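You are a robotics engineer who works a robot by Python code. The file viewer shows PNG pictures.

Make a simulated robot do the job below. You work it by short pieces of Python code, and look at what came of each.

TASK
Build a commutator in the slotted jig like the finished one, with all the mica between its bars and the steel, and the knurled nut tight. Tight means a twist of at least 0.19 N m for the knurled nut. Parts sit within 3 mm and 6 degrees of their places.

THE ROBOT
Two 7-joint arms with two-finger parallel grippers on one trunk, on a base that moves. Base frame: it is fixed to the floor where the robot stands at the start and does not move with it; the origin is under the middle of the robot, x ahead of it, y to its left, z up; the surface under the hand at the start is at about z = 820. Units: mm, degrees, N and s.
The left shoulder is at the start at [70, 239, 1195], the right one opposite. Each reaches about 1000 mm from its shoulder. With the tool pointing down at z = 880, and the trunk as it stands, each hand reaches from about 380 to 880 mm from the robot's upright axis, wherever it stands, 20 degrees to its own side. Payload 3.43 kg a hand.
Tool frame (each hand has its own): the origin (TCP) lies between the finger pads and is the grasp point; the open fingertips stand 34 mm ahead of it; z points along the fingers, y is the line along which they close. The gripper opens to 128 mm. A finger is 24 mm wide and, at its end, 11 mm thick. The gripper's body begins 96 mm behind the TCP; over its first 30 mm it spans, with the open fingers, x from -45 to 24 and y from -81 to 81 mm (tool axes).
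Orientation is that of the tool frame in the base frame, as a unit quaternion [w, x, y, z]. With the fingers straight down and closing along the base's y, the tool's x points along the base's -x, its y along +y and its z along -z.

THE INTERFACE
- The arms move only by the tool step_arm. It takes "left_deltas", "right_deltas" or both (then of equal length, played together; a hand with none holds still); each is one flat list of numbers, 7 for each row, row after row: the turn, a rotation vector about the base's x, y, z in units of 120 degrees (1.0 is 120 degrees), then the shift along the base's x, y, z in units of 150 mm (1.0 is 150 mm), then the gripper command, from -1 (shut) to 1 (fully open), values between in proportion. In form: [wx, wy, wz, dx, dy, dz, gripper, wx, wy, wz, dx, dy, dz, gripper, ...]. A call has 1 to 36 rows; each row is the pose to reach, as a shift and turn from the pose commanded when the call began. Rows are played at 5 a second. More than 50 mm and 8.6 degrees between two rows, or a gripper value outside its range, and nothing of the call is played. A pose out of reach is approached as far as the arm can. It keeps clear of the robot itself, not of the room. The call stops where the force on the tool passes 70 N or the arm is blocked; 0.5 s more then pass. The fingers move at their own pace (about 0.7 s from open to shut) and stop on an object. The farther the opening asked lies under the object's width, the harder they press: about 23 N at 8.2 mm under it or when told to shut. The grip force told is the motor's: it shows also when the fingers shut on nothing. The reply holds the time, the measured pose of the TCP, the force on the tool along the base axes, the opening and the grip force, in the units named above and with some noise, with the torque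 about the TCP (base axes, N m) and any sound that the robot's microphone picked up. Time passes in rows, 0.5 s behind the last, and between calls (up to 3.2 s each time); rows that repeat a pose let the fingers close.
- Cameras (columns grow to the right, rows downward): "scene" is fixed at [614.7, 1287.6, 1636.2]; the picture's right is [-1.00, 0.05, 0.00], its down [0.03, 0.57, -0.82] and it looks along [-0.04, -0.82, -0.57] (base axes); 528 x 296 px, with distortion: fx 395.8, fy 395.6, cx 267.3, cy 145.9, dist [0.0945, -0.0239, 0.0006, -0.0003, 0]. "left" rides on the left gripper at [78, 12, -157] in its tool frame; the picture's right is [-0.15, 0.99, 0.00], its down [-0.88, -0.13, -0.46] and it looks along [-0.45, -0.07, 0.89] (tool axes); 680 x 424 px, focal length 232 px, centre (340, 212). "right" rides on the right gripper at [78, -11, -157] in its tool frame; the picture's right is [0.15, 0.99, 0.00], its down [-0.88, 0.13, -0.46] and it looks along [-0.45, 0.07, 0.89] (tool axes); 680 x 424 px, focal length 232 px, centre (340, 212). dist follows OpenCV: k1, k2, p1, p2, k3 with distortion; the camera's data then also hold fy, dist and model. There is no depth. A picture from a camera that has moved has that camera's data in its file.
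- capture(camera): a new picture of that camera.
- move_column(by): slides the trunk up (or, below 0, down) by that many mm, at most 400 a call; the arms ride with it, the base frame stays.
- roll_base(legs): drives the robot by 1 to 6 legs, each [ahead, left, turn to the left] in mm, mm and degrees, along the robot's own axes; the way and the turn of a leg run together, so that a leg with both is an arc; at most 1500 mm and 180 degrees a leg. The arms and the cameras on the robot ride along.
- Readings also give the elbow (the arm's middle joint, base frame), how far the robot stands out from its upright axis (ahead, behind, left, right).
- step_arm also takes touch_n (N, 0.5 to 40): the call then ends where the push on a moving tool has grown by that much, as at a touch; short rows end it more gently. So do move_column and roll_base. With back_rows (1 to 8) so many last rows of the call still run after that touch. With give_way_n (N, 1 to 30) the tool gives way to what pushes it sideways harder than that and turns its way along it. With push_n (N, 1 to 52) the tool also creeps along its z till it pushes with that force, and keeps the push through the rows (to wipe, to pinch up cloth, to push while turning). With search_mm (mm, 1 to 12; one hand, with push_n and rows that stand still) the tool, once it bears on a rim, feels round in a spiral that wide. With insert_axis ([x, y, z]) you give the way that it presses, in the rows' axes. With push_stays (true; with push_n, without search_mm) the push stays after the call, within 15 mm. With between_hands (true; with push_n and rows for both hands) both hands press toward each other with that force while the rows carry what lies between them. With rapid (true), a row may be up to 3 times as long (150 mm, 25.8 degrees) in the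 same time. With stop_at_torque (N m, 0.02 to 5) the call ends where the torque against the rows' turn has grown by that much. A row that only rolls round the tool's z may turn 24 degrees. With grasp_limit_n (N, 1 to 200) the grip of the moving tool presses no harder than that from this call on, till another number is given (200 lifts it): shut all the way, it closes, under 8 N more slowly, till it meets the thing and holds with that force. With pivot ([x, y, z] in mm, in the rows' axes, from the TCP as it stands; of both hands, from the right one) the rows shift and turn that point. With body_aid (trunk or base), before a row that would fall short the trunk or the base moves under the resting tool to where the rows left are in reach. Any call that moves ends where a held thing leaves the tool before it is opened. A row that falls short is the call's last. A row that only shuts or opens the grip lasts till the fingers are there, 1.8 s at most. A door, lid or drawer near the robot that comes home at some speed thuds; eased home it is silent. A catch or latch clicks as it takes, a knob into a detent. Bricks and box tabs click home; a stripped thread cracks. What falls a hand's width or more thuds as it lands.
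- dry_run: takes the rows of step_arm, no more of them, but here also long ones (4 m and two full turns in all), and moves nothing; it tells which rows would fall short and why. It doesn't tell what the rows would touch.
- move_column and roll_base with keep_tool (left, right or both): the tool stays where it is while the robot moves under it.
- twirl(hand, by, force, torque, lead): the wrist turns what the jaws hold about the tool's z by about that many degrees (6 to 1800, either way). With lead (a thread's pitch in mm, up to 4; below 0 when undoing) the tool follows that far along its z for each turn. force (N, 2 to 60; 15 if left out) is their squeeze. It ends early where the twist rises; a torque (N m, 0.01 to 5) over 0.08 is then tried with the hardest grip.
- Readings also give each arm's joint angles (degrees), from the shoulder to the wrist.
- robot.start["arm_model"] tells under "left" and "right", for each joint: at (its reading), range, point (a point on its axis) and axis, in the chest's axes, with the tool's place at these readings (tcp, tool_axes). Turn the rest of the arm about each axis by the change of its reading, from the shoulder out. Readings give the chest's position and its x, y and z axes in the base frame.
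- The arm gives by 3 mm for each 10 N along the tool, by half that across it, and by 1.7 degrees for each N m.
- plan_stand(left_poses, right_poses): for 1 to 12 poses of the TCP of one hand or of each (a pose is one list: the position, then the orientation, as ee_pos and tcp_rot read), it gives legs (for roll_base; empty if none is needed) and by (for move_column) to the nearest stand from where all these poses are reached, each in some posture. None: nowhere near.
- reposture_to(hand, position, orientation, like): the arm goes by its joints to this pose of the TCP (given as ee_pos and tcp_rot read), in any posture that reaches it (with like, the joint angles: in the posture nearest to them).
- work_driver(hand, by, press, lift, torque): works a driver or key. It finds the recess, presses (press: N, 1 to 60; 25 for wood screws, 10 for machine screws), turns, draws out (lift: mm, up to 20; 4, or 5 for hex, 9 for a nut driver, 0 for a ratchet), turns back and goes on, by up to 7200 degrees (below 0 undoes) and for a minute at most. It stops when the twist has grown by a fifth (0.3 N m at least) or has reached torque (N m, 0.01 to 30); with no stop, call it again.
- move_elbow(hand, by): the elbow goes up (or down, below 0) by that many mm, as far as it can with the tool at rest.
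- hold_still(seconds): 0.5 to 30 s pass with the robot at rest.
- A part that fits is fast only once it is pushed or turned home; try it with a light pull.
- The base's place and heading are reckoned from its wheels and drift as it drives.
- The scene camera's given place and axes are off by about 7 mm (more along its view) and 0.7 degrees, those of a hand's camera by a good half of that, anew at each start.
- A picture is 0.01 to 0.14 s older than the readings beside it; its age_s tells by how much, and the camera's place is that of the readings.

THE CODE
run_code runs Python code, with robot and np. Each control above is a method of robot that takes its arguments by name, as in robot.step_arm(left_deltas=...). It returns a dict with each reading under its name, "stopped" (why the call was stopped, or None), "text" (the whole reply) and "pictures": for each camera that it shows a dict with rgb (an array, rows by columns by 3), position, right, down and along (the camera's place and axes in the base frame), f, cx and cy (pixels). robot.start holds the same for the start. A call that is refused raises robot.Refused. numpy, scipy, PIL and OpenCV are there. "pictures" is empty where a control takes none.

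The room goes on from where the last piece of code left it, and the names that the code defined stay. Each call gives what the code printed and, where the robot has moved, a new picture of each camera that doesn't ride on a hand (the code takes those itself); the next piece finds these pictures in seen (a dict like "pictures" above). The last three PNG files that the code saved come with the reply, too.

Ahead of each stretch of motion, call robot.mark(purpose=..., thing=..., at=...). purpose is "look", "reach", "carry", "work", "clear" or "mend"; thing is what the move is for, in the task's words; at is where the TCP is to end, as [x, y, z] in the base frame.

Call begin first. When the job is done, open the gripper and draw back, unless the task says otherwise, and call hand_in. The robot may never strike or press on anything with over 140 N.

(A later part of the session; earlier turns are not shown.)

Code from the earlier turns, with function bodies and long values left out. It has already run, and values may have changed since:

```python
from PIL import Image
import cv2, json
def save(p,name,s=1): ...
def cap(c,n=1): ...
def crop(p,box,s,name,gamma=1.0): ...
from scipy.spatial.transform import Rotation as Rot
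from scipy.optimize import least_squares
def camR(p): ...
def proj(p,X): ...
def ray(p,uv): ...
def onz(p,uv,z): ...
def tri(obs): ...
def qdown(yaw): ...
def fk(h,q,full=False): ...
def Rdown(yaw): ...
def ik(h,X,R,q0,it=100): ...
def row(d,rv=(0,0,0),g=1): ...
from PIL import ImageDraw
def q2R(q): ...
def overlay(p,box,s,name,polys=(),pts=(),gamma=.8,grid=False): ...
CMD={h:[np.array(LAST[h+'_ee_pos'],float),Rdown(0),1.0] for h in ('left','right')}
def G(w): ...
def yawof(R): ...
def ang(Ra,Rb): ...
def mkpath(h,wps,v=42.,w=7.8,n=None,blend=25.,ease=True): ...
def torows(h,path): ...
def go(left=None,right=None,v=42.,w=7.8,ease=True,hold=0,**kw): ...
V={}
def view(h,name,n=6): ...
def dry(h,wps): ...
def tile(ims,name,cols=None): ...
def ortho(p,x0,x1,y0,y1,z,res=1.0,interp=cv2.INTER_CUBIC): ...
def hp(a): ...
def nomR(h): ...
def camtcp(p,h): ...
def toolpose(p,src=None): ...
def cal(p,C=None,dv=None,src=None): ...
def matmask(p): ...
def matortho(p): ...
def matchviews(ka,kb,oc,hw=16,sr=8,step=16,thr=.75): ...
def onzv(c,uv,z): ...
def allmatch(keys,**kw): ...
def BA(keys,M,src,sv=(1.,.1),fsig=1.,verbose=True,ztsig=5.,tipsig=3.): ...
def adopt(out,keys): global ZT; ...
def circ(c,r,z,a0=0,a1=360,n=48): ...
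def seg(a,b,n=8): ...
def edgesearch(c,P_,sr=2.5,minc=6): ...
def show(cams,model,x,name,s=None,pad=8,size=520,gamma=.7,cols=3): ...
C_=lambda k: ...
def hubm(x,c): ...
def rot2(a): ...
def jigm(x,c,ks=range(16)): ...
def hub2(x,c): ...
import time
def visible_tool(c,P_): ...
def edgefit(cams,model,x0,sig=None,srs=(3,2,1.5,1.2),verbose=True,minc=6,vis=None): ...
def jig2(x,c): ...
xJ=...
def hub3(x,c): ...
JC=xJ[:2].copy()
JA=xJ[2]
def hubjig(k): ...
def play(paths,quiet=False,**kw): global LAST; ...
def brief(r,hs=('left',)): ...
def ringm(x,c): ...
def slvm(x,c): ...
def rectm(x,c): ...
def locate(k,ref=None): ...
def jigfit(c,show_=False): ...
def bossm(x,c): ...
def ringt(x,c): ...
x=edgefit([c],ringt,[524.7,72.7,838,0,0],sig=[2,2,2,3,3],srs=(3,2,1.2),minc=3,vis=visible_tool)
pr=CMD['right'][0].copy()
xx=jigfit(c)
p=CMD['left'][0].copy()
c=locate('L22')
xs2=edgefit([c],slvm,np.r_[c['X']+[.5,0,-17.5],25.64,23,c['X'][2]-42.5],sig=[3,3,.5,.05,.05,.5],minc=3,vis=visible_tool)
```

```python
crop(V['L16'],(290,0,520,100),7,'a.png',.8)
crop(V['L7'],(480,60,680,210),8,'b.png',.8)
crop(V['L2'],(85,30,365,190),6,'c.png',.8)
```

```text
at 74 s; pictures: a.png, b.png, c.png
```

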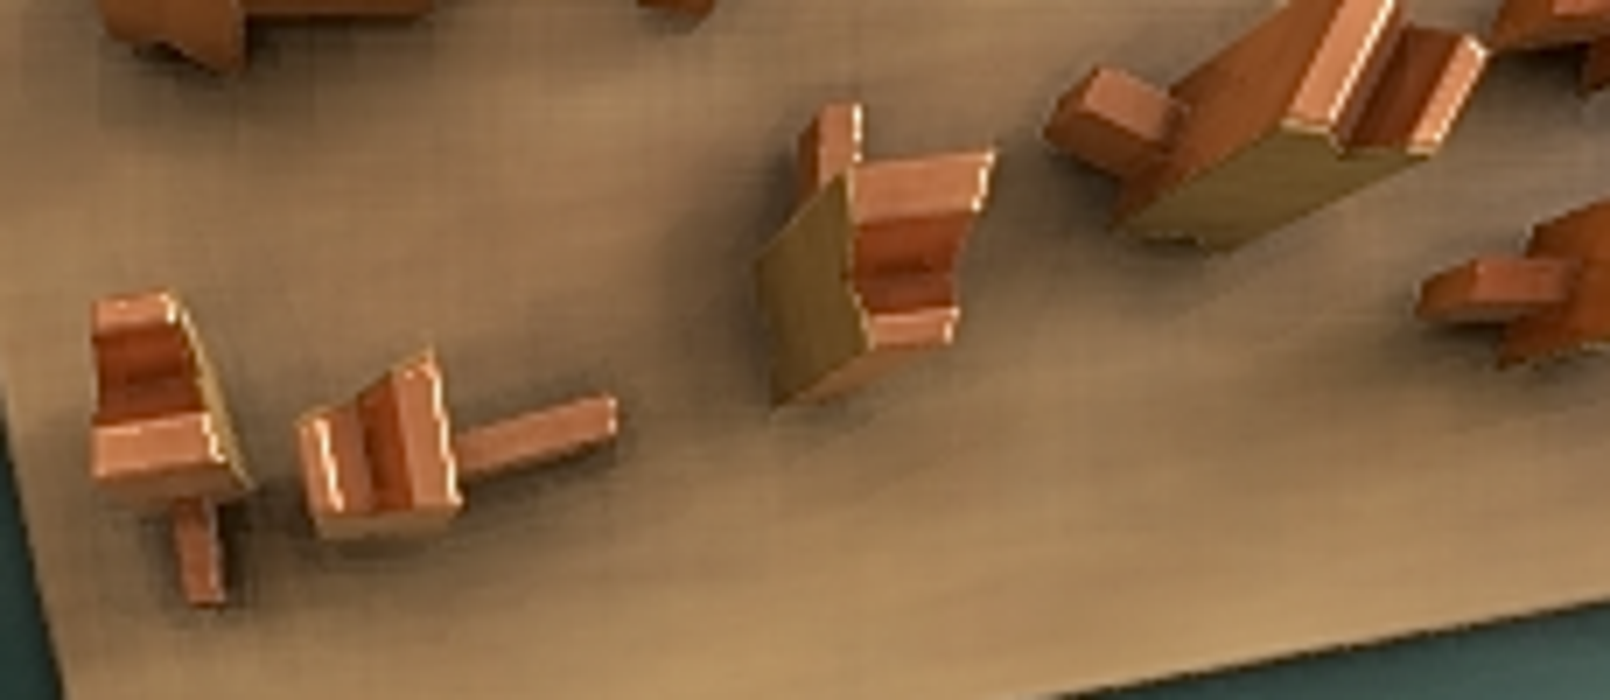

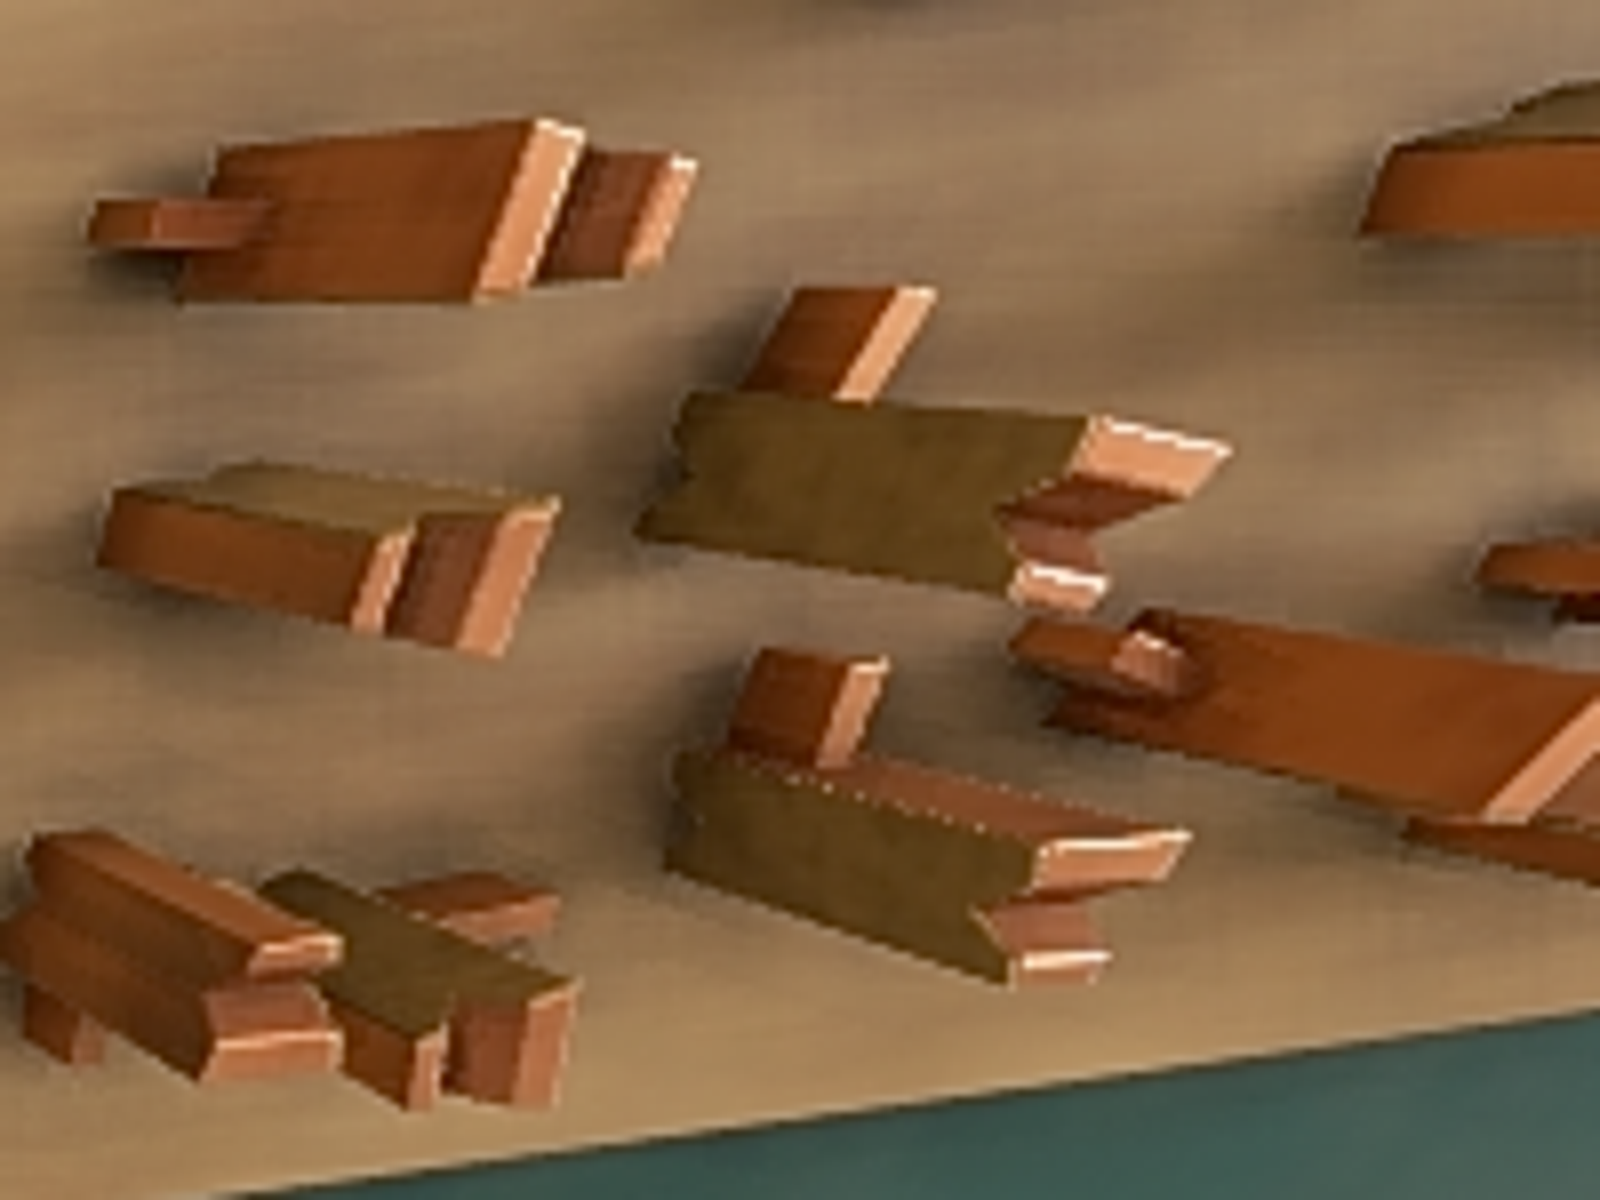

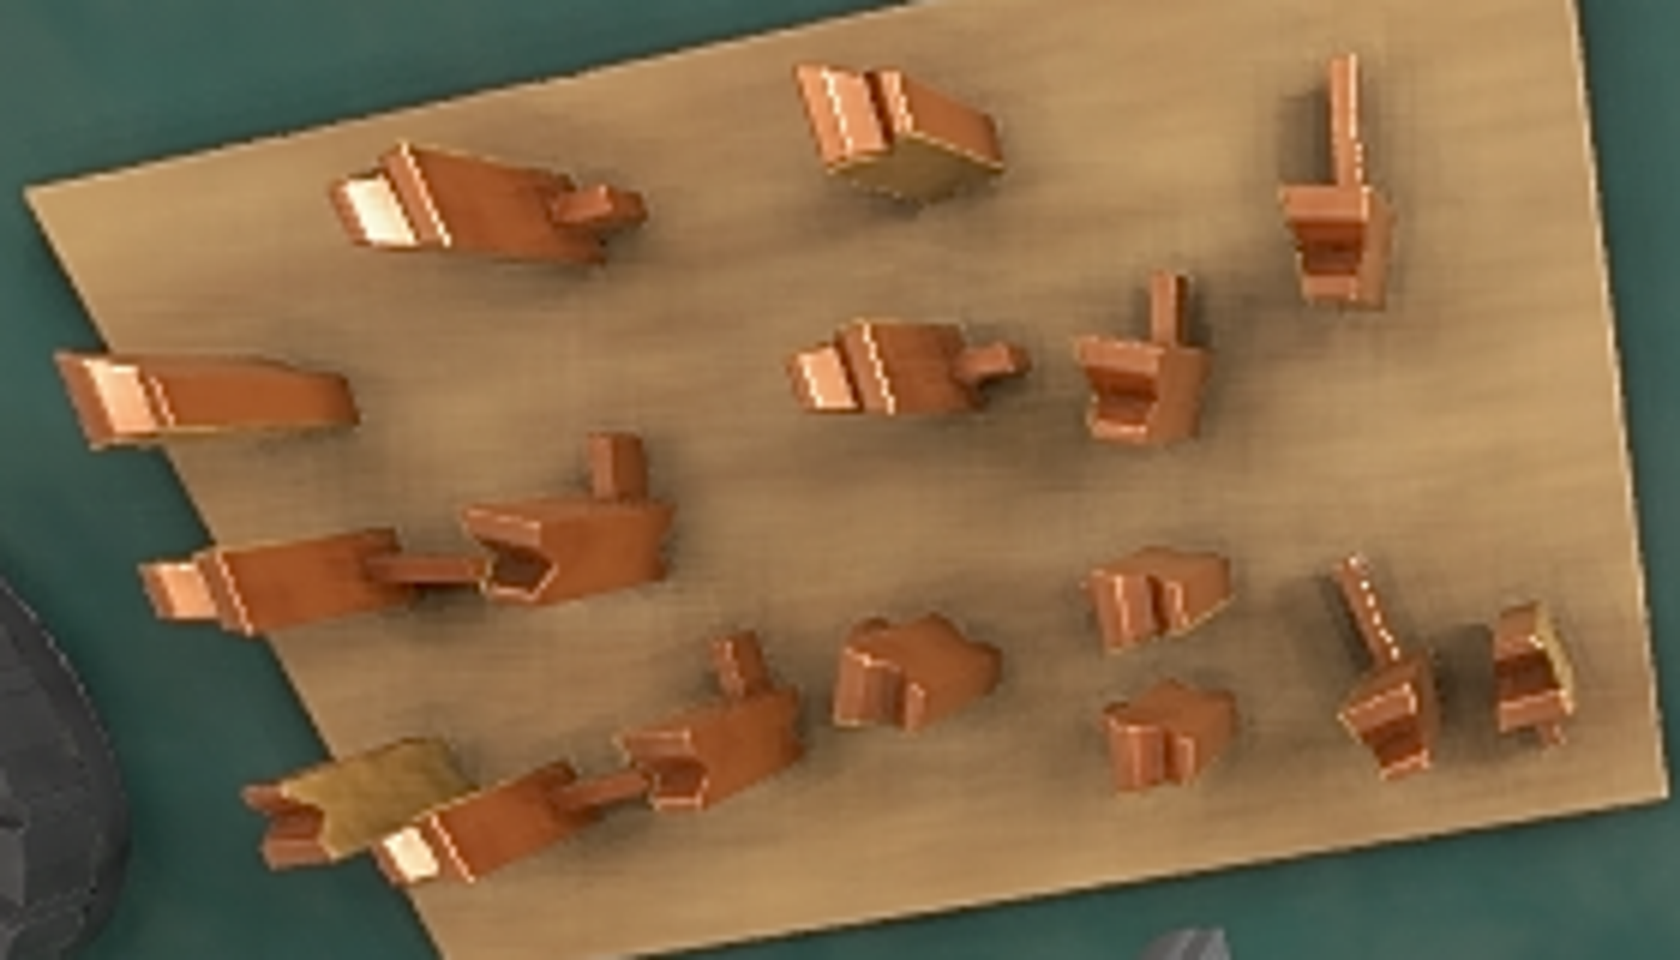

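```python
A=lambda x,y:(C_('L16'),(290+x/7-.5,y/7-.5));B=lambda x,y:(C_('L7'),(480+x/8-.5,60+y/8-.5))
for nm,a,b in[('out-mica',(848,172),(1040,848)),('out',(997,149),(1193,832)),('in-mica',(868,349),(1010,989)),('in',(950,341),(1095,980)),('notch out',(978,210),(1160,880)),('notch in',(958,310),(1110,953)),('lug top',(860,103),(888,657)),('lug top',(820,106),(848,660)),('bottom in',(773,408),(667,868)),('bottom out',(755,265),(678,757)),('lug bot',(799,150),(762,648)),('notch bottom',(848,277),(975,913))]:
    print(nm,tri([A(*a),B(*b)]))
```

```text
out-mica (array([554.16, 323.27, 879.57]), [array([-0.1,  0.1]), array([ 0.1, -0.1])])
out (array([554.75, 340.09, 879.7 ]), [array([-0.1,  0.2]), array([ 0.2, -0.1])])
in-mica (array([571.74, 325.  , 880.55]), [array([-0.1,  0.2]), array([ 0.2, -0.1])])
in (array([572.3 , 334.83, 880.32]), [array([-0.,  0.]), array([ 0., -0.])])
notch out (array([560.14, 337.9 , 880.21]), [array([-0.1,  0.1]), array([ 0.1, -0.1])])
notch in (array([569.26, 335.97, 879.73]), [array([ 0. , -0.1]), array([-0.1,  0. ])])
lug top (array([540.55, 334.79, 843.06]), [array([ 0.1, -0.1]), array([-0.1,  0.1])])
lug top (array([540.09, 329.55, 843.26]), [array([ 0.1, -0.1]), array([-0.1,  0.1])])
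bottom in (array([571.43, 325.01, 830.97]), [array([ 0.1, -0.2]), array([-0.2,  0.1])])
bottom out (array([554.38, 322.79, 830.79]), [array([-0.3,  0.5]), array([ 0.4, -0.3])])
lug bot (array([541.36, 330.23, 829.74]), [array([ 0.3, -0.6]), array([-0.5,  0.4])])
notch bottom (array([563.68, 324.21, 874.58]), [array([-0.3,  0.5]), array([ 0.5, -0.3])])
at 74 s; pictures: none, as the robot has not moved
```

```python
SH=dict(ri=26.2,ro=44.,wi=5.,wo=8.5,H=50.,n1=29.3,n2=38.5,lt=2.2,lh=13.,ls=57.,ll=69.)
RM=35.
def barR(pose):
    R=rot2(pose[3])
    if len(pose)>4: R=R@Rot.from_rotvec(np.radians([pose[4],pose[5],0])).as_matrix()
    return R
def barparts(long_,s=None):
    """convex parts as (normals, offsets) in the bar's frame: origin at r=35 on the top face"""
    s=s or SH;k=(s['wo']-s['wi'])/(s['ro']-s['ri']);L=s['ll'] if long_ else s['ls'];nm=(s['n1']+s['n2'])/2
    side=[([1,0,0],s['ro']-RM),([-1,0,0],RM-s['ri']),([-k,1,0],s['wi']+k*(RM-s['ri'])),([-k,-1,0],s['wi']+k*(RM-s['ri'])),([0,0,1],0),([0,0,-1],s['H'])]
    sl=5.5/(s['n2']-nm)
    outer=side+[([-sl,0,1],-sl*(s['n2']-RM))];inner=side+[([sl,0,1],sl*(s['n1']-RM))]
    lug=[([1,0,0],L-RM),([-1,0,0],RM-s['ro']),([0,1,0],s['lt']),([0,-1,0],s['lt']),([0,0,1],s['lh']-s['H']),([0,0,-1],s['H'])]
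    return [(np.array([a for a,b in P_],float),np.array([b for a,b in P_],float)) for P_ in(outer,inner,lug)]
def baredges(long_,s=None):
    s=s or SH;w=lambda r:s['wi']+(s['wo']-s['wi'])*(r-s['ri'])/(s['ro']-s['ri']);H=s['H'];L=s['ll'] if long_ else s['ls'];E=[]
    P=lambda r,v,z:np.array([r-RM,v,z])
    def add(a,b,n): t=np.linspace(.15,.85,n)[:,None];E.append(a*(1-t)+b*t)
    for r,n in((s['ro'],7),(s['n2'],6),(s['n1'],5),(s['ri'],5)): add(P(r,-w(r),0),P(r,w(r),0),n)
    for g in(-1,1):
        add(P(s['ro'],g*s['wo'],0),P(s['n2'],g*w(s['n2']),0),3)
        add(P(s['ro'],g*s['wo'],0),P(s['ro'],g*s['wo'],-H),10);add(P(s['ri'],g*s['wi'],0),P(s['ri'],g*s['wi'],-H),10)
        add(P(s['ro'],g*s['lt'],s['lh']-H),P(L,g*s['lt'],s['lh']-H),8 if long_ else 5)
        add(P(L,g*s['lt'],s['lh']-H),P(L,g*s['lt'],-H),4)
        add(P(s['ro'],g*s['lt'],-H),P(L,g*s['lt'],-H),6 if long_ else 4)
    add(P(L,-s['lt'],s['lh']-H),P(L,s['lt'],s['lh']-H),2)
    add(P(s['ri'],-s['wi'],-H),P(s['ri'],s['wi'],-H),4)
    return E
def barcurves(pose,long_,s=None):
    R=barR(pose);return [e@R.T+pose[:3] for e in baredges(long_,s)]
def hidden(c,P_,bars,eps=.25):
    hid=np.zeros(len(P_),bool)
    for pose,long_ in bars:
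        R=barR(pose);p=(P_-pose[:3])@R;o=(c['position']-pose[:3])@R;d=o-p
        for N,b in barparts(long_):
            num=(b-eps)[None]-p@N.T;den=d@N.T
            with np.errstate(divide='ignore',invalid='ignore'): t=num/den
            lo=np.where(den<0,t,-np.inf).max(1);hi=np.where(den>0,t,np.inf).min(1)
            hid|=(np.maximum(lo,0)<np.minimum(hi,1))
    return hid
# rough starts from picture L2: (outer edge middle, inner edge middle, long)
g=[((425,195),(345,215),0),((815,115),(905,100),0),((1325,186),(1330,298),1),((878,365),(797,382),0),((1122,340),(1118,437),0),((75,400),(165,402),0),((232,590),(152,590),1),((503,508),(512,598),0),
   ((1095,615),(1180,605),0),((1110,750),(1192,748),0),((842,690),(922,703),0),((655,733),(675,808),0),((455,850),(385,865),1),((300,866),(262,790),0),((1378,700),(1408,770),1),((1532,725),(1518,610),0)]
BARS=[]
for o,i,l in g:
    a=onz(C_('L2'),(85+o[0]/6-.5,30+o[1]/6-.5),880);b=onz(C_('L2'),(85+i[0]/6-.5,30+i[1]/6-.5),880)
    BARS.append([np.r_[(a+b)/2,np.degrees(np.arctan2(*(a-b)[[1,0]]))],l])
def barfit(cams,pose,long_,others,sig,srs=(3,2,1.5,1.2),verbose=True,minc=8):
    cur=[np.array(pose,float)]
    def model(x,c): cur[0]=x;return barcurves(x,long_)
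    near=[o for o in others if np.linalg.norm(o[0][:2]-np.array(pose[:2]))<130]
    return edgefit(cams,model,pose,sig=sig,srs=srs,minc=minc,verbose=verbose,vis=lambda c,P_:visible_tool(c,P_)&~hidden(c,P_,near+[(cur[0],long_)]))
t0=time.time()
bc=[C_(k) for k in('L2','L1','L7','L16','R2','R1','L20')]
for i,(b,l) in enumerate(BARS):
    BARS[i][0]=barfit(bc,b,l,BARS[:i]+BARS[i+1:],[3,3,.5,10],srs=(4,3,2,1.2))
print(time.time()-t0)
def drawbars(c,bars,box,s,name=None,extra=(),gamma=.8):
    im=crop(c,box,s,None,gamma);d=ImageDraw.Draw(im)
    for n,(pose,l) in enumerate(bars):
        for e in barcurves(pose,l):
            v=~hidden(c,e,bars);uv=(proj(c,e)-box[:2]+.5)*s
            for j in range(len(e)-1):
                if v[j] and v[j+1]: d.line([tuple(uv[j]),tuple(uv[j+1])],fill='cyan')
        uv=(proj(c,pose[:3])[0]-box[:2])*s;d.text(tuple(uv),str(n),fill='white')
    for e in extra: d.line([tuple(x) for x in (proj(c,e)-box[:2]+.5)*s],fill='red')
    if name: im.save(name)
    return im
drawbars(C_('L2'),BARS,(85,30,365,190),6,'a.png');drawbars(C_('L7'),BARS,(480,10,680,210),6,'b.png')
```

```text
[453.88 324.2  879.58  92.72] sd [0.03 0.06 0.06 0.15] med 0.25
[453.54 417.37 879.28 -89.41] sd [0.05 0.1  0.19 0.24] med 0.23
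[486.34 498.31 879.89 172.04] sd [0.06 0.13 0.26 0.36] med 0.25
[493.72 398.23 879.58  90.78] sd [0.05 0.06 0.08 0.25] med 0.26
[504.65 452.2  880.4  165.67] sd [0.04 0.12 0.14 0.38] med 0.22
[476.94 254.03 880.   -99.24] sd [0.04 0.04 0.05 0.19] med 0.24
[512.18 247.67 879.9   81.55] sd [0.03 0.05 0.06 0.16] med 0.24
[516.14 316.64 880.35 161.9 ] sd [0.03 0.07 0.07 0.23] med 0.22
[545.45 445.19 879.83 -95.36] sd [0.06 0.08 0.11 0.25] med 0.26
[576.37 439.35 879.74 -99.7 ] sd [0.06 0.07 0.1  0.24] med 0.27
[ 554.65  383.83  880.11 -118.91] sd [0.04 0.05 0.08 0.21] med 0.25
[563.01 330.85 880.03 176.93] sd [0.02 0.05 0.06 0.2 ] med 0.25
[572.22 265.37 880.02  93.76] sd [0.04 0.04 0.05 0.14] med 0.27
[561.6  239.01 880.11  -1.47] sd [0.03 0.05 0.07 0.19] med 0.23
[ 579.1   491.91  880.44 -166.24] sd [0.04 0.09 0.1  0.25] med 0.27
[571.3  523.03 880.13   6.26] sd [0.04 0.07 0.12 0.28] med 0.20
83.10528326034546
at 74 s; pictures: a.png, b.png
```

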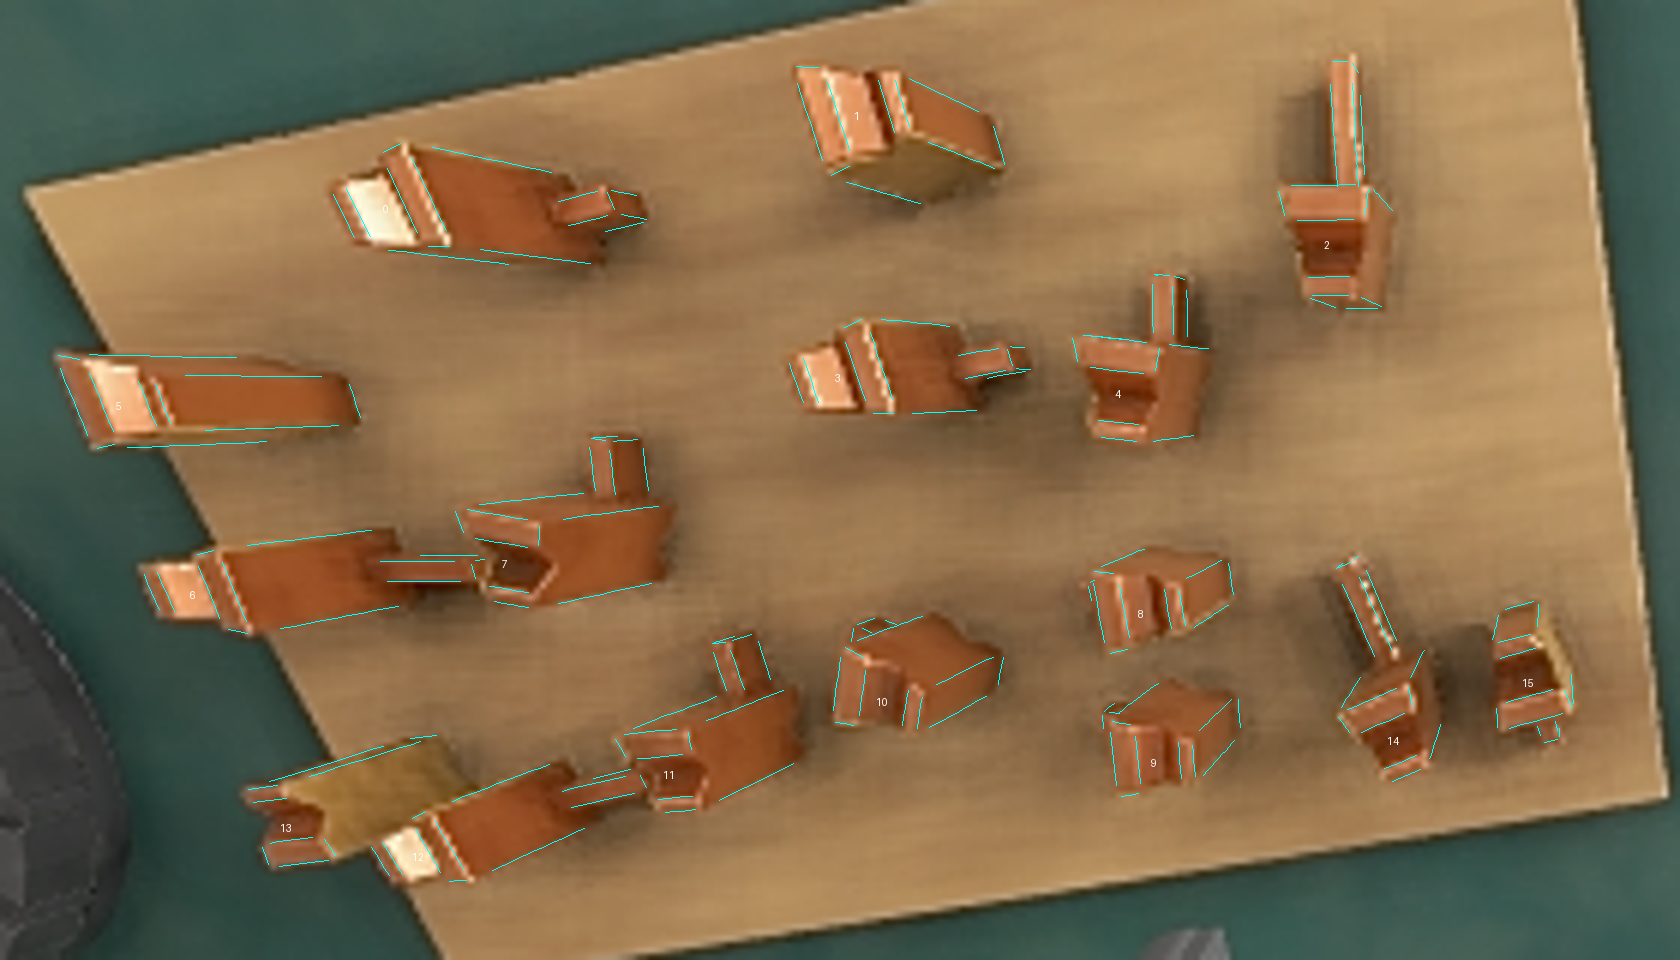

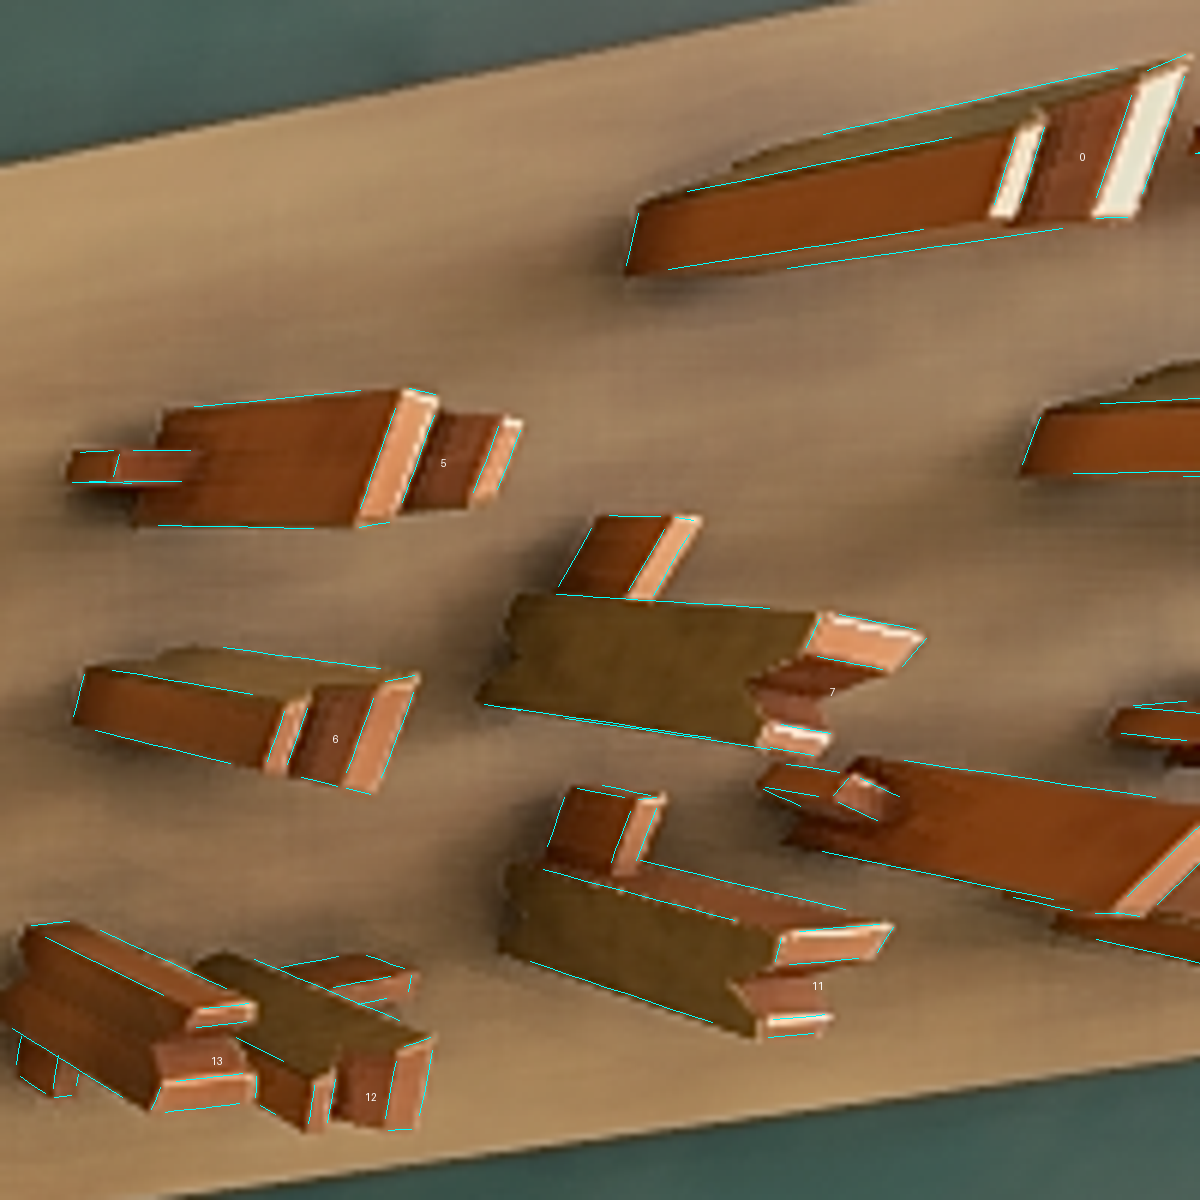

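```python
c=C_('L4');w=c['w']/2
# rectify the picture onto the plane of the fingers' near side (tool x = 11.4)
def toolplane(c,x,y0,y1,z0,z1,res=.12):
    ys=np.arange(y0,y1,res);zs=np.arange(z0,z1,res);YY,ZZ=np.meshgrid(ys,zs)
    P_=np.c_[np.full(YY.size,x),YY.ravel(),ZZ.ravel()]@c['R'].T+c['X']
    m=proj(c,P_).reshape(YY.shape+(2,)).astype(np.float32)
    o=cv2.remap(c['rgb'],m[...,0],m[...,1],cv2.INTER_CUBIC);return Image.fromarray((255*(o/255.)**.6).astype(np.uint8))
ims=[]
for k,sg in(('L4',1),('L4',-1),('L16',1),('L16',-1)):
    c=C_(k);w=c['w']/2;y0=w-5 if sg>0 else -w-35
    im=toolplane(c,11.4,y0,y0+40,-60,40);d=ImageDraw.Draw(im)
    for t in(0,11,15,20,25): x=(sg*(w+t)-y0)/.12;d.line([(x,0),(x,900)],fill='red');d.text((x+2,2),str(t))
    for z in range(-50,40,10): y=(z+60)/.12;d.line([(0,y),(15,y)],fill='yellow');d.text((17,y),str(z))
    ims.append(im)
tile(ims,'a.png')
tile([crop(V['L19'],(0,0,200,110),6,None,.7),crop(V['R7'],(520,20,680,150),5,None,.6)],'b.png',1)
```

```text
at 74 s; pictures: a.png, b.png
```

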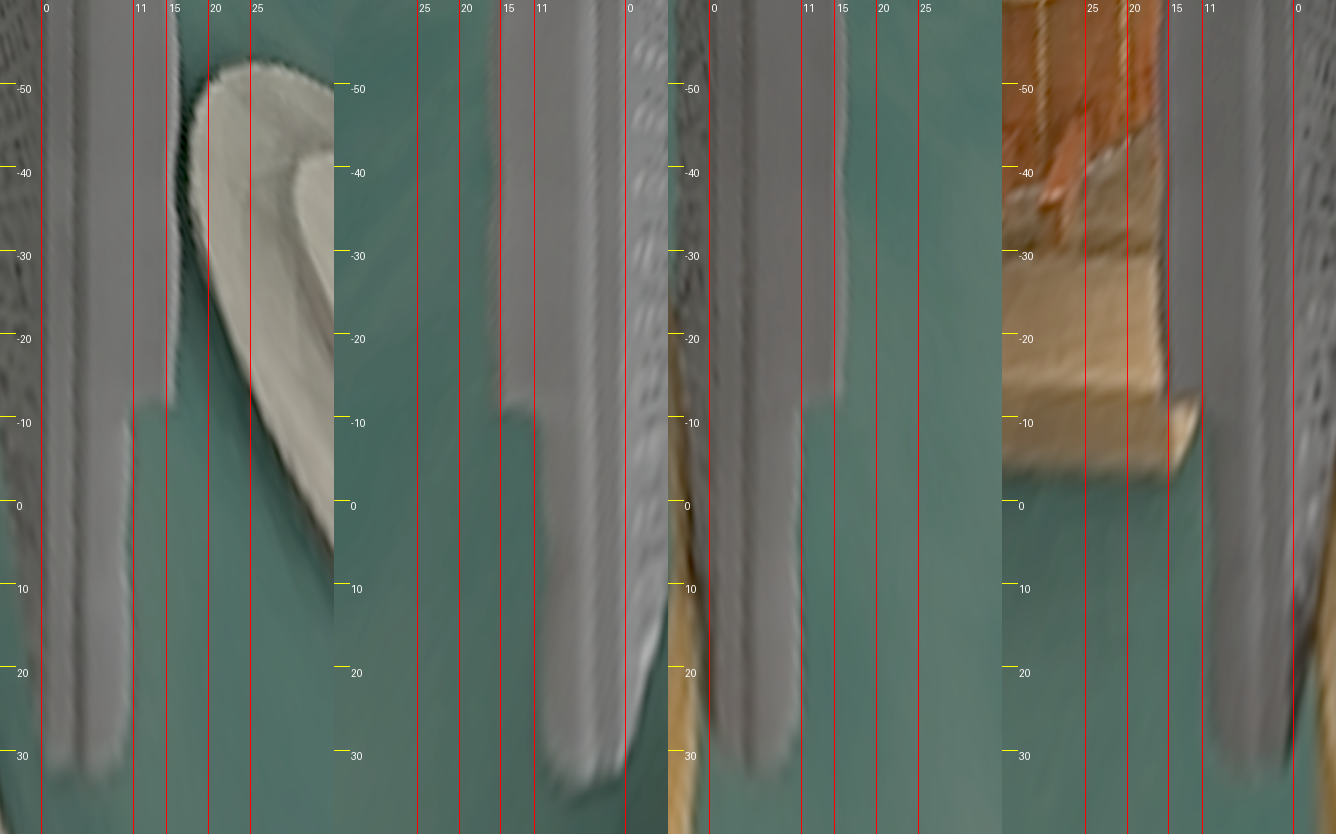

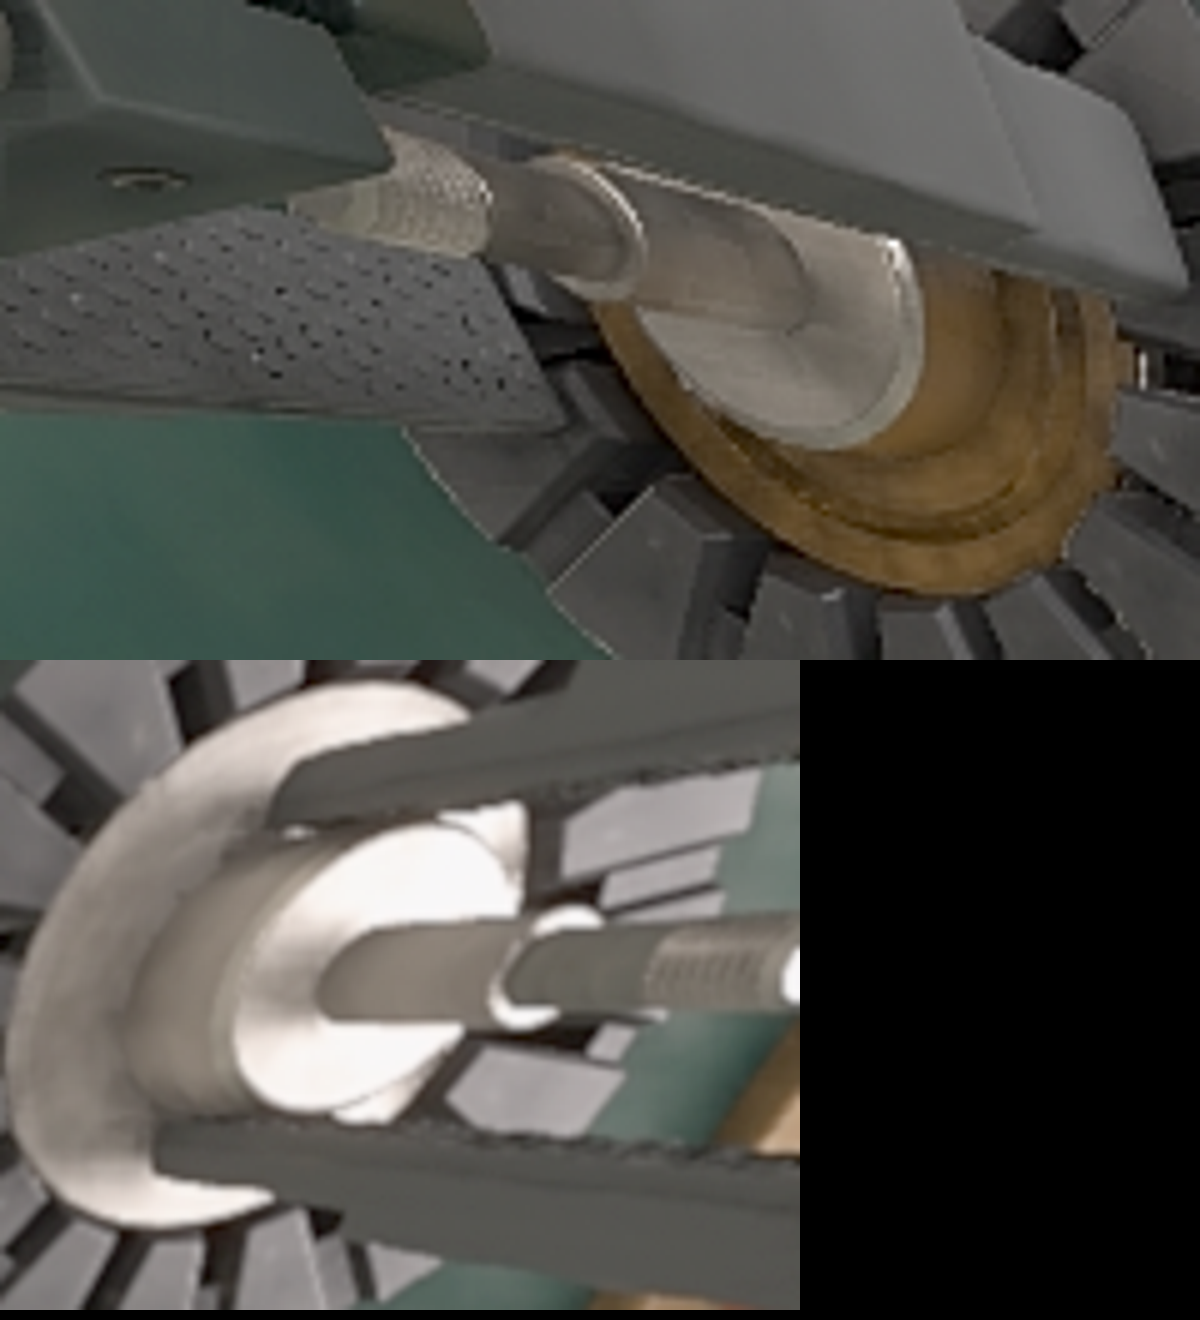

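```python
def edgesearch2(c,P_,T_,sr,minc):
    uv=proj(c,P_);t=proj(c,P_+T_*.5)-uv;tn=np.linalg.norm(t,axis=1);t/=tn[:,None]+1e-9;nr=np.c_[-t[:,1],t[:,0]]
    s=np.arange(-sr-1,sr+1.01,.25);prof=0
    if 'f32' not in c: c['f32']=c['rgb'].astype(np.float32)
    for o in(-.6,0,.6):
        q=(uv[:,None]+s[None,:,None]*nr[:,None]+o*t[:,None]).astype(np.float32)
        prof=prof+cv2.remap(c['f32'],q[...,0],q[...,1],cv2.INTER_LINEAR,borderMode=cv2.BORDER_REPLICATE)/3
    prof=np.sqrt(prof+5)*16
    g=np.linalg.norm(prof[:,6:]-prof[:,:-6],axis=2);ss=s[3:-3]
    i=np.clip((g*np.exp(-.5*(ss/(sr*1.2))**2)).argmax(1),1,len(ss)-2);k=np.arange(len(uv))
    a,b,d=g[k,i-1],g[k,i],g[k,i+1];off=ss[i]+.25*np.clip((a-d)/(2*(a-2*b+d)-1e-9),-1,1)
    ok=(b>minc)&(uv[:,0]>3)&(uv[:,0]<676)&(uv[:,1]>3)&(uv[:,1]<420)&(abs(off)<sr-.2)&(tn>.08)
    return uv+off[:,None]*nr,nr,ok
def barpts(long_,s=None):
    E=baredges(long_,s);return np.concatenate(E),np.concatenate([np.tile((e[-1]-e[0])/np.linalg.norm(e[-1]-e[0]),(len(e),1)) for e in E])
def boxhid(c,P_,X,R,lo,hi):
    p=(P_-X)@R;o=(c['position']-X)@R;d=o-p
    with np.errstate(divide='ignore',invalid='ignore'): t1=(np.array(lo)-p)/d;t2=(np.array(hi)-p)/d
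    return np.maximum(np.minimum(t1,t2).max(1),0)<np.minimum(np.maximum(t1,t2).min(1),1)
def toolhid(c,P_,t=None,m=.6):
    t=t or c;w=t['w']/2;h=np.zeros(len(P_),bool)
    for sg in(-1,1):
        for th,z0,z1 in((11,-12,33.5),(17,-96,-10)):
            ys=sorted([sg*(w-m),sg*(w+th+m)]);h|=boxhid(c,P_,t['X'],t['R'],[-12-m,ys[0],z0],[12+m,ys[1],z1+m])
    if t is c:
        uv=proj(c,P_);lim=300-(uv[:,0]-145)*.108 if c['hand']=='left' else 257+(uv[:,0]-145)*.1
        h|=uv[:,1]>lim-3
    else: h|=boxhid(c,P_,t['X'],t['R'],[-46,-82,-200],[30,82,-94])
    return h
def cylhid(c,P_,cen,r,z0,z1,rin=0):
    t=np.linspace(.002,.5,160)[None,:,None];Q=P_[:,None]+(c['position']-P_)[:,None]*t
    rr=np.linalg.norm(Q[...,:2]-cen,axis=2);return ((rr<r)&(rr>=rin)&(Q[...,2]>z0)&(Q[...,2]<z1)).any(1)
def jighid(c,P_):
    if np.linalg.norm(P_[:,:2].mean(0)-JC)>120: return np.zeros(len(P_),bool)
    return cylhid(c,P_,JC,25.3,820,864.3)|cylhid(c,P_,JC,7.5,820,890)|cylhid(c,P_,JC,5.5,820,922)|cylhid(c,P_,JC,77,820,850,46)
def barobs(c,pose,long_,others,sr,minc=8,s=None):
    Pl,Tl=barpts(long_,s);R=barR(pose);P_=Pl@R.T+pose[:3]
    a,nr,ok=edgesearch2(c,P_,Tl@R.T,sr,minc)
    ok&=~toolhid(c,P_)&~hidden(c,P_,[(pose,long_)])&~hidden(c,P_,others,-.4)&~jighid(c,P_)
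    if 'other' in c: ok&=~toolhid(c,P_,c['other'])
    return a,nr,ok
def barfit(cams,pose,long_,others,sig,srs=(3,2,1.5,1.2),verbose=True,minc=8,prior=None):
    x=np.array(pose,float);x0=x.copy() if prior is None else np.array(prior,float);sig=np.array(sig,float);Pl,_=barpts(long_)
    near=[o for o in others if np.linalg.norm(o[0][:2]-x[:2])<130]
    for sr in srs:
        ob=[barobs(c,x,long_,near,sr,minc) for c in cams]
        def res(x):
            P_=Pl@barR(x).T+x[:3]
            r=np.concatenate([((proj(c,P_)-o[0])*o[1]).sum(1)[o[2]]/.3 for c,o in zip(cams,ob)])
            return np.r_[r/(1+(r/1.5)**2)**.35,(x-x0)/sig]
        s=least_squares(res,x);x=s.x
    barfit.med=np.median(abs(s.fun[:-len(x)]))*.3 if len(s.fun)>len(x) else 9;barfit.n=len(s.fun)-len(x)
    if verbose: print(x,'sd',np.sqrt(np.diag(np.linalg.inv(s.jac.T@s.jac))),'med %.2f n %d'%(barfit.med,barfit.n))
    return x
t0=time.time()
bc=[C_(k) for k in('L2','L7','L16','L20','L14')]
ids=[0,5,6,7,11,12,13,10,3];names=list(SH)
for it in range(3):
    ob={(i,j):barobs(c,BARS[i][0],BARS[i][1],BARS[:i]+BARS[i+1:],1.3) for i in ids for j,c in enumerate(bc)}
    def res(x):
        s=dict(zip(names,x[:len(names)]));Pl=[barpts(l,s)[0] for l in(0,1)];r=[]
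        for n,i in enumerate(ids):
            pose=x[len(names)+4*n:][:4];P_=Pl[BARS[i][1]]@barR(pose).T+pose[:3]
            for j,c in enumerate(bc): o=ob[i,j];r.append(((proj(c,P_)-o[0])*o[1]).sum(1)[o[2]]/.3)
        r=np.concatenate(r);return np.r_[r/(1+(r/1.5)**2)**.35,(x[1]-44)/.01]
    s=least_squares(res,np.r_[[SH[k] for k in names],np.concatenate([BARS[i][0] for i in ids])],max_nfev=15)
    SH.update(dict(zip(names,s.x)))
    for n,i in enumerate(ids): BARS[i][0]=s.x[len(names)+4*n:][:4]
    print({k:round(v,2) for k,v in SH.items()},np.median(abs(s.fun))*.3,time.time()-t0)
for i,(b,l) in enumerate(BARS):
    BARS[i][0]=barfit(bc+[C_('L1')],b,l,BARS[:i]+BARS[i+1:],[3,3,.3,10],srs=(1.5,1.2))
print(time.time()-t0)
```

```text
{'ri': np.float64(26.03), 'ro': np.float64(44.0), 'wi': np.float64(5.01), 'wo': np.float64(8.44), 'H': np.float64(49.44), 'n1': np.float64(29.52), 'n2': np.float64(38.52), 'lt': np.float64(2.46), 'lh': np.float64(13.42), 'ls': np.float64(57.41), 'll': np.float64(68.81)} 0.19397490977292883 6.808028221130371
{'ri': np.float64(26.03), 'ro': np.float64(44.0), 'wi': np.float64(5.02), 'wo': np.float64(8.43), 'H': np.float64(49.4), 'n1': np.float64(29.53), 'n2': np.float64(38.53), 'lt': np.float64(2.51), 'lh': np.float64(13.44), 'ls': np.float64(57.45), 'll': np.float64(69.12)} 0.19329234209888652 12.722981452941895
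{'ri': np.float64(26.02), 'ro': np.float64(44.0), 'wi': np.float64(5.01), 'wo': np.float64(8.43), 'H': np.float64(49.4), 'n1': np.float64(29.54), 'n2': np.float64(38.53), 'lt': np.float64(2.51), 'lh': np.float64(13.45), 'ls': np.float64(57.47), 'll': np.float64(69.13)} 0.1930396893023912 17.934038877487183
[453.92 324.15 879.53  92.71] sd [0.03 0.06 0.06 0.15] med 0.24 n 246
[453.59 417.5  879.12 -90.2 ] sd [0.06 0.11 0.2  0.38] med 0.22 n 124
[486.54 499.23 879.85 173.42] sd [0.06 0.18 0.21 0.44] med 0.21 n 117
[493.76 398.03 879.16  91.05] sd [0.07 0.07 0.1  0.32] med 0.22 n 154
[504.61 452.08 880.13 164.74] sd [0.06 0.14 0.22 0.44] med 0.22 n 144
[476.9  254.13 879.84 -98.49] sd [0.04 0.04 0.05 0.19] med 0.20 n 272
[512.1  247.6  879.9   81.91] sd [0.03 0.05 0.06 0.16] med 0.20 n 278
[516.21 316.84 879.75 162.09] sd [0.03 0.08 0.06 0.24] med 0.18 n 312
[545.4  445.25 880.02 -94.67] sd [0.07 0.12 0.25 0.29] med 0.20 n 87
[576.1  439.33 879.84 -98.16] sd [0.05 0.07 0.1  0.23] med 0.23 n 160
[ 554.55  383.96  879.84 -118.39] sd [0.05 0.06 0.08 0.24] med 0.22 n 255
[563.11 330.82 879.7  176.53] sd [0.03 0.06 0.05 0.22] med 0.21 n 385
[572.27 265.46 879.85  93.85] sd [0.06 0.04 0.06 0.17] med 0.23 n 303
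[561.51 238.87 879.94  -0.47] sd [0.03 0.06 0.07 0.18] med 0.19 n 317
[ 579.12  491.75  880.33 -166.47] sd [0.04 0.1  0.11 0.28] med 0.18 n 152
[571.3  523.2  879.97   5.73] sd [0.05 0.1  0.12 0.37] med 0.16 n 139
21.393079042434692
at 74 s; pictures: none, as the robot has not moved
```

```python
import random,math
def barpoly(pose): return np.array([[-9,-5,0],[9,-8.5,0],[9,8.5,0],[-9,5,0.]])@rot2(pose[3]).T+pose[:3]
def polydist(A,B):
    def edgepts(P_): return np.concatenate([np.linspace(P_[i],P_[(i+1)%4],25) for i in range(4)])[:,:2]
    b=B[:,:2].astype(np.float32);a=A[:,:2].astype(np.float32)
    return min(min(-cv2.pointPolygonTest(b,(float(x),float(y)),True) for x,y in edgepts(A)),min(-cv2.pointPolygonTest(a,(float(x),float(y)),True) for x,y in edgepts(B)))
OPEN=28.
CL={}
for i,(b,l) in enumerate(BARS):
    for off in(-8,0,8):
        fs=[np.array([[s*OPEN/2,off-12,0],[s*(OPEN/2+11),off-12,0],[s*(OPEN/2+11),off+12,0],[s*OPEN/2,off+12,0]])@rot2(b[3]).T+b[:3] for s in(-1,1)]
        for j,(o,_) in enumerate(BARS):
            if j!=i and np.linalg.norm(o[:2]-b[:2])<55:
                d=min(polydist(f,barpoly(o)) for f in fs)
                if d<5: CL[i,off,j]=d
print({k:round(v,1) for k,v in CL.items()})
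LONG=[i for i in range(16) if BARS[i][1]];SHORT=[i for i in range(16) if not BARS[i][1]]
def evalplan(k0,d,perm_l,perm_s,detail=False):
    il=iter(perm_l);is_=iter(perm_s);seq=[]
    for n in range(16):
        k=(k0+d*n)%16;seq.append((next(il) if k%4==0 else next(is_),k))
    pen=0;left=set(range(16));offs=[]
    for n,(i,k) in enumerate(seq):
        left.discard(i);off=8*d if 0<n<14 else 0;offs.append(off)
        for j in left:
            c=CL.get((i,off,j))
            if c is not None: pen+=100 if c<3 else 2
    if seq[15][1]%4==0 or seq[14][1]%4==0: pen+=5
    states={0.:(0.,[])};prev=np.array([524.7,72.8])
    for n,(i,k) in enumerate(seq):
        b=BARS[i][0];th=JA+22.5*k;sp=JC+35*np.array([math.cos(math.radians(th)),math.sin(math.radians(th))])
        d1=np.hypot(*(b[:2]-prev))/45;d2=np.hypot(*(b[:2]-sp))/45;new={}
        for m in(-90,90):
            for w1 in(-360,0):
                yp=(b[3]+m)%360+w1
                if not -222<=yp<=55: continue
                for w2 in(-360,0):
                    ys=(th+m)%360+w2
                    if not -255<=ys<=55: continue
                    c2=max(d2,abs(ys-yp)/8)+abs(ys-yp)/25
                    best=min(((c+max(d1,abs(yp-y)/8)+abs(yp-y)/25+c2,h) for y,(c,h) in states.items()),key=lambda t:t[0])
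                    if ys not in new or best[0]<new[ys][0]: new[ys]=(best[0],best[1]+[(i,k,m,yp,ys,offs[n])])
        if not new: return (1e9,None) if detail else 1e9
        states=new;prev=sp
    c,h=min(states.values(),key=lambda t:t[0])
    return (c+pen,h) if detail else c+pen
t0=time.time();best=(1e9,);random.seed(1)
for d in(1,-1):
    for k0 in (0,3,4,7,8,11,12,15) if d==1 else (0,1,4,5,8,9,12,13):
        pl,ps=LONG[:],SHORT[:];cur=evalplan(k0,d,pl,ps);N=1500
        for it in range(N):
            a,b=pl[:],ps[:];L=a if random.random()<.2 else b;i,j=random.sample(range(len(L)),2);L[i],L[j]=L[j],L[i]
            c=evalplan(k0,d,a,b)
            if c<cur or random.random()<math.exp(max(-50,(cur-c)/(4*(1-it/N)+.05))): pl,ps,cur=a,b,c
            if cur<best[0]: best=(cur,k0,d,pl[:],ps[:])
        print(d,k0,round(cur,1),end=' | ')
print(time.time()-t0)
c,PLAN=evalplan(*best[1:],detail=True);DIR=best[2];print(c,DIR)
for p in PLAN: print(np.round(p,1))
```

```text
{(8, 8, 9): 3.0, (12, -8, 13): -1.1, (12, 0, 13): -6.1, (12, 8, 13): -6.1, (13, 8, 12): -2.1}
1 0 385.4 | 1 3 328.0 | 1 4 399.5 | 1 7 400.8 | 1 8 406.8 | 1 11 347.2 | 1 12 399.7 | 1 15 299.3 | -1 0 275.7 | -1 1 272.0 | -1 4 285.6 | -1 5 285.1 | -1 8 293.4 | -1 9 300.3 | -1 12 292.1 | -1 13 290.1 | 14.42525315284729
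271.6434303469623 -1
[ 15.    1.  -90.  -84.3 -67.    0. ]
[  6.    0.  -90.   -8.1 -89.5  -8. ]
[  13.    15.   -90.   -90.5 -112.    -8. ]
[   1.    14.   -90.  -180.2 -134.5   -8. ]
[   8.    13.   -90.  -184.7 -157.    -8. ]
[ 14.   12.   90.  -76.5   0.5  -8. ]
[  9.   11.   90.   -8.2 -22.   -8. ]
[  5.   10.   90.   -8.5 -44.5  -8. ]
[ 10.    9.   90.  -28.4 -67.   -8. ]
[  2.    8.   90.  -96.6 -89.5  -8. ]
[  11.     7.    90.   -93.5 -112.    -8. ]
[   7.     6.    90.  -107.9 -134.5   -8. ]
[   4.     5.    90.  -105.3 -157.    -8. ]
[  12.     4.    90.  -176.1 -179.5   -8. ]
[   0.     3.    90.  -177.3 -202.     0. ]
[   3.     2.    90.  -179.  -224.5    0. ]
at 74 s; pictures: none, as the robot has not moved
```

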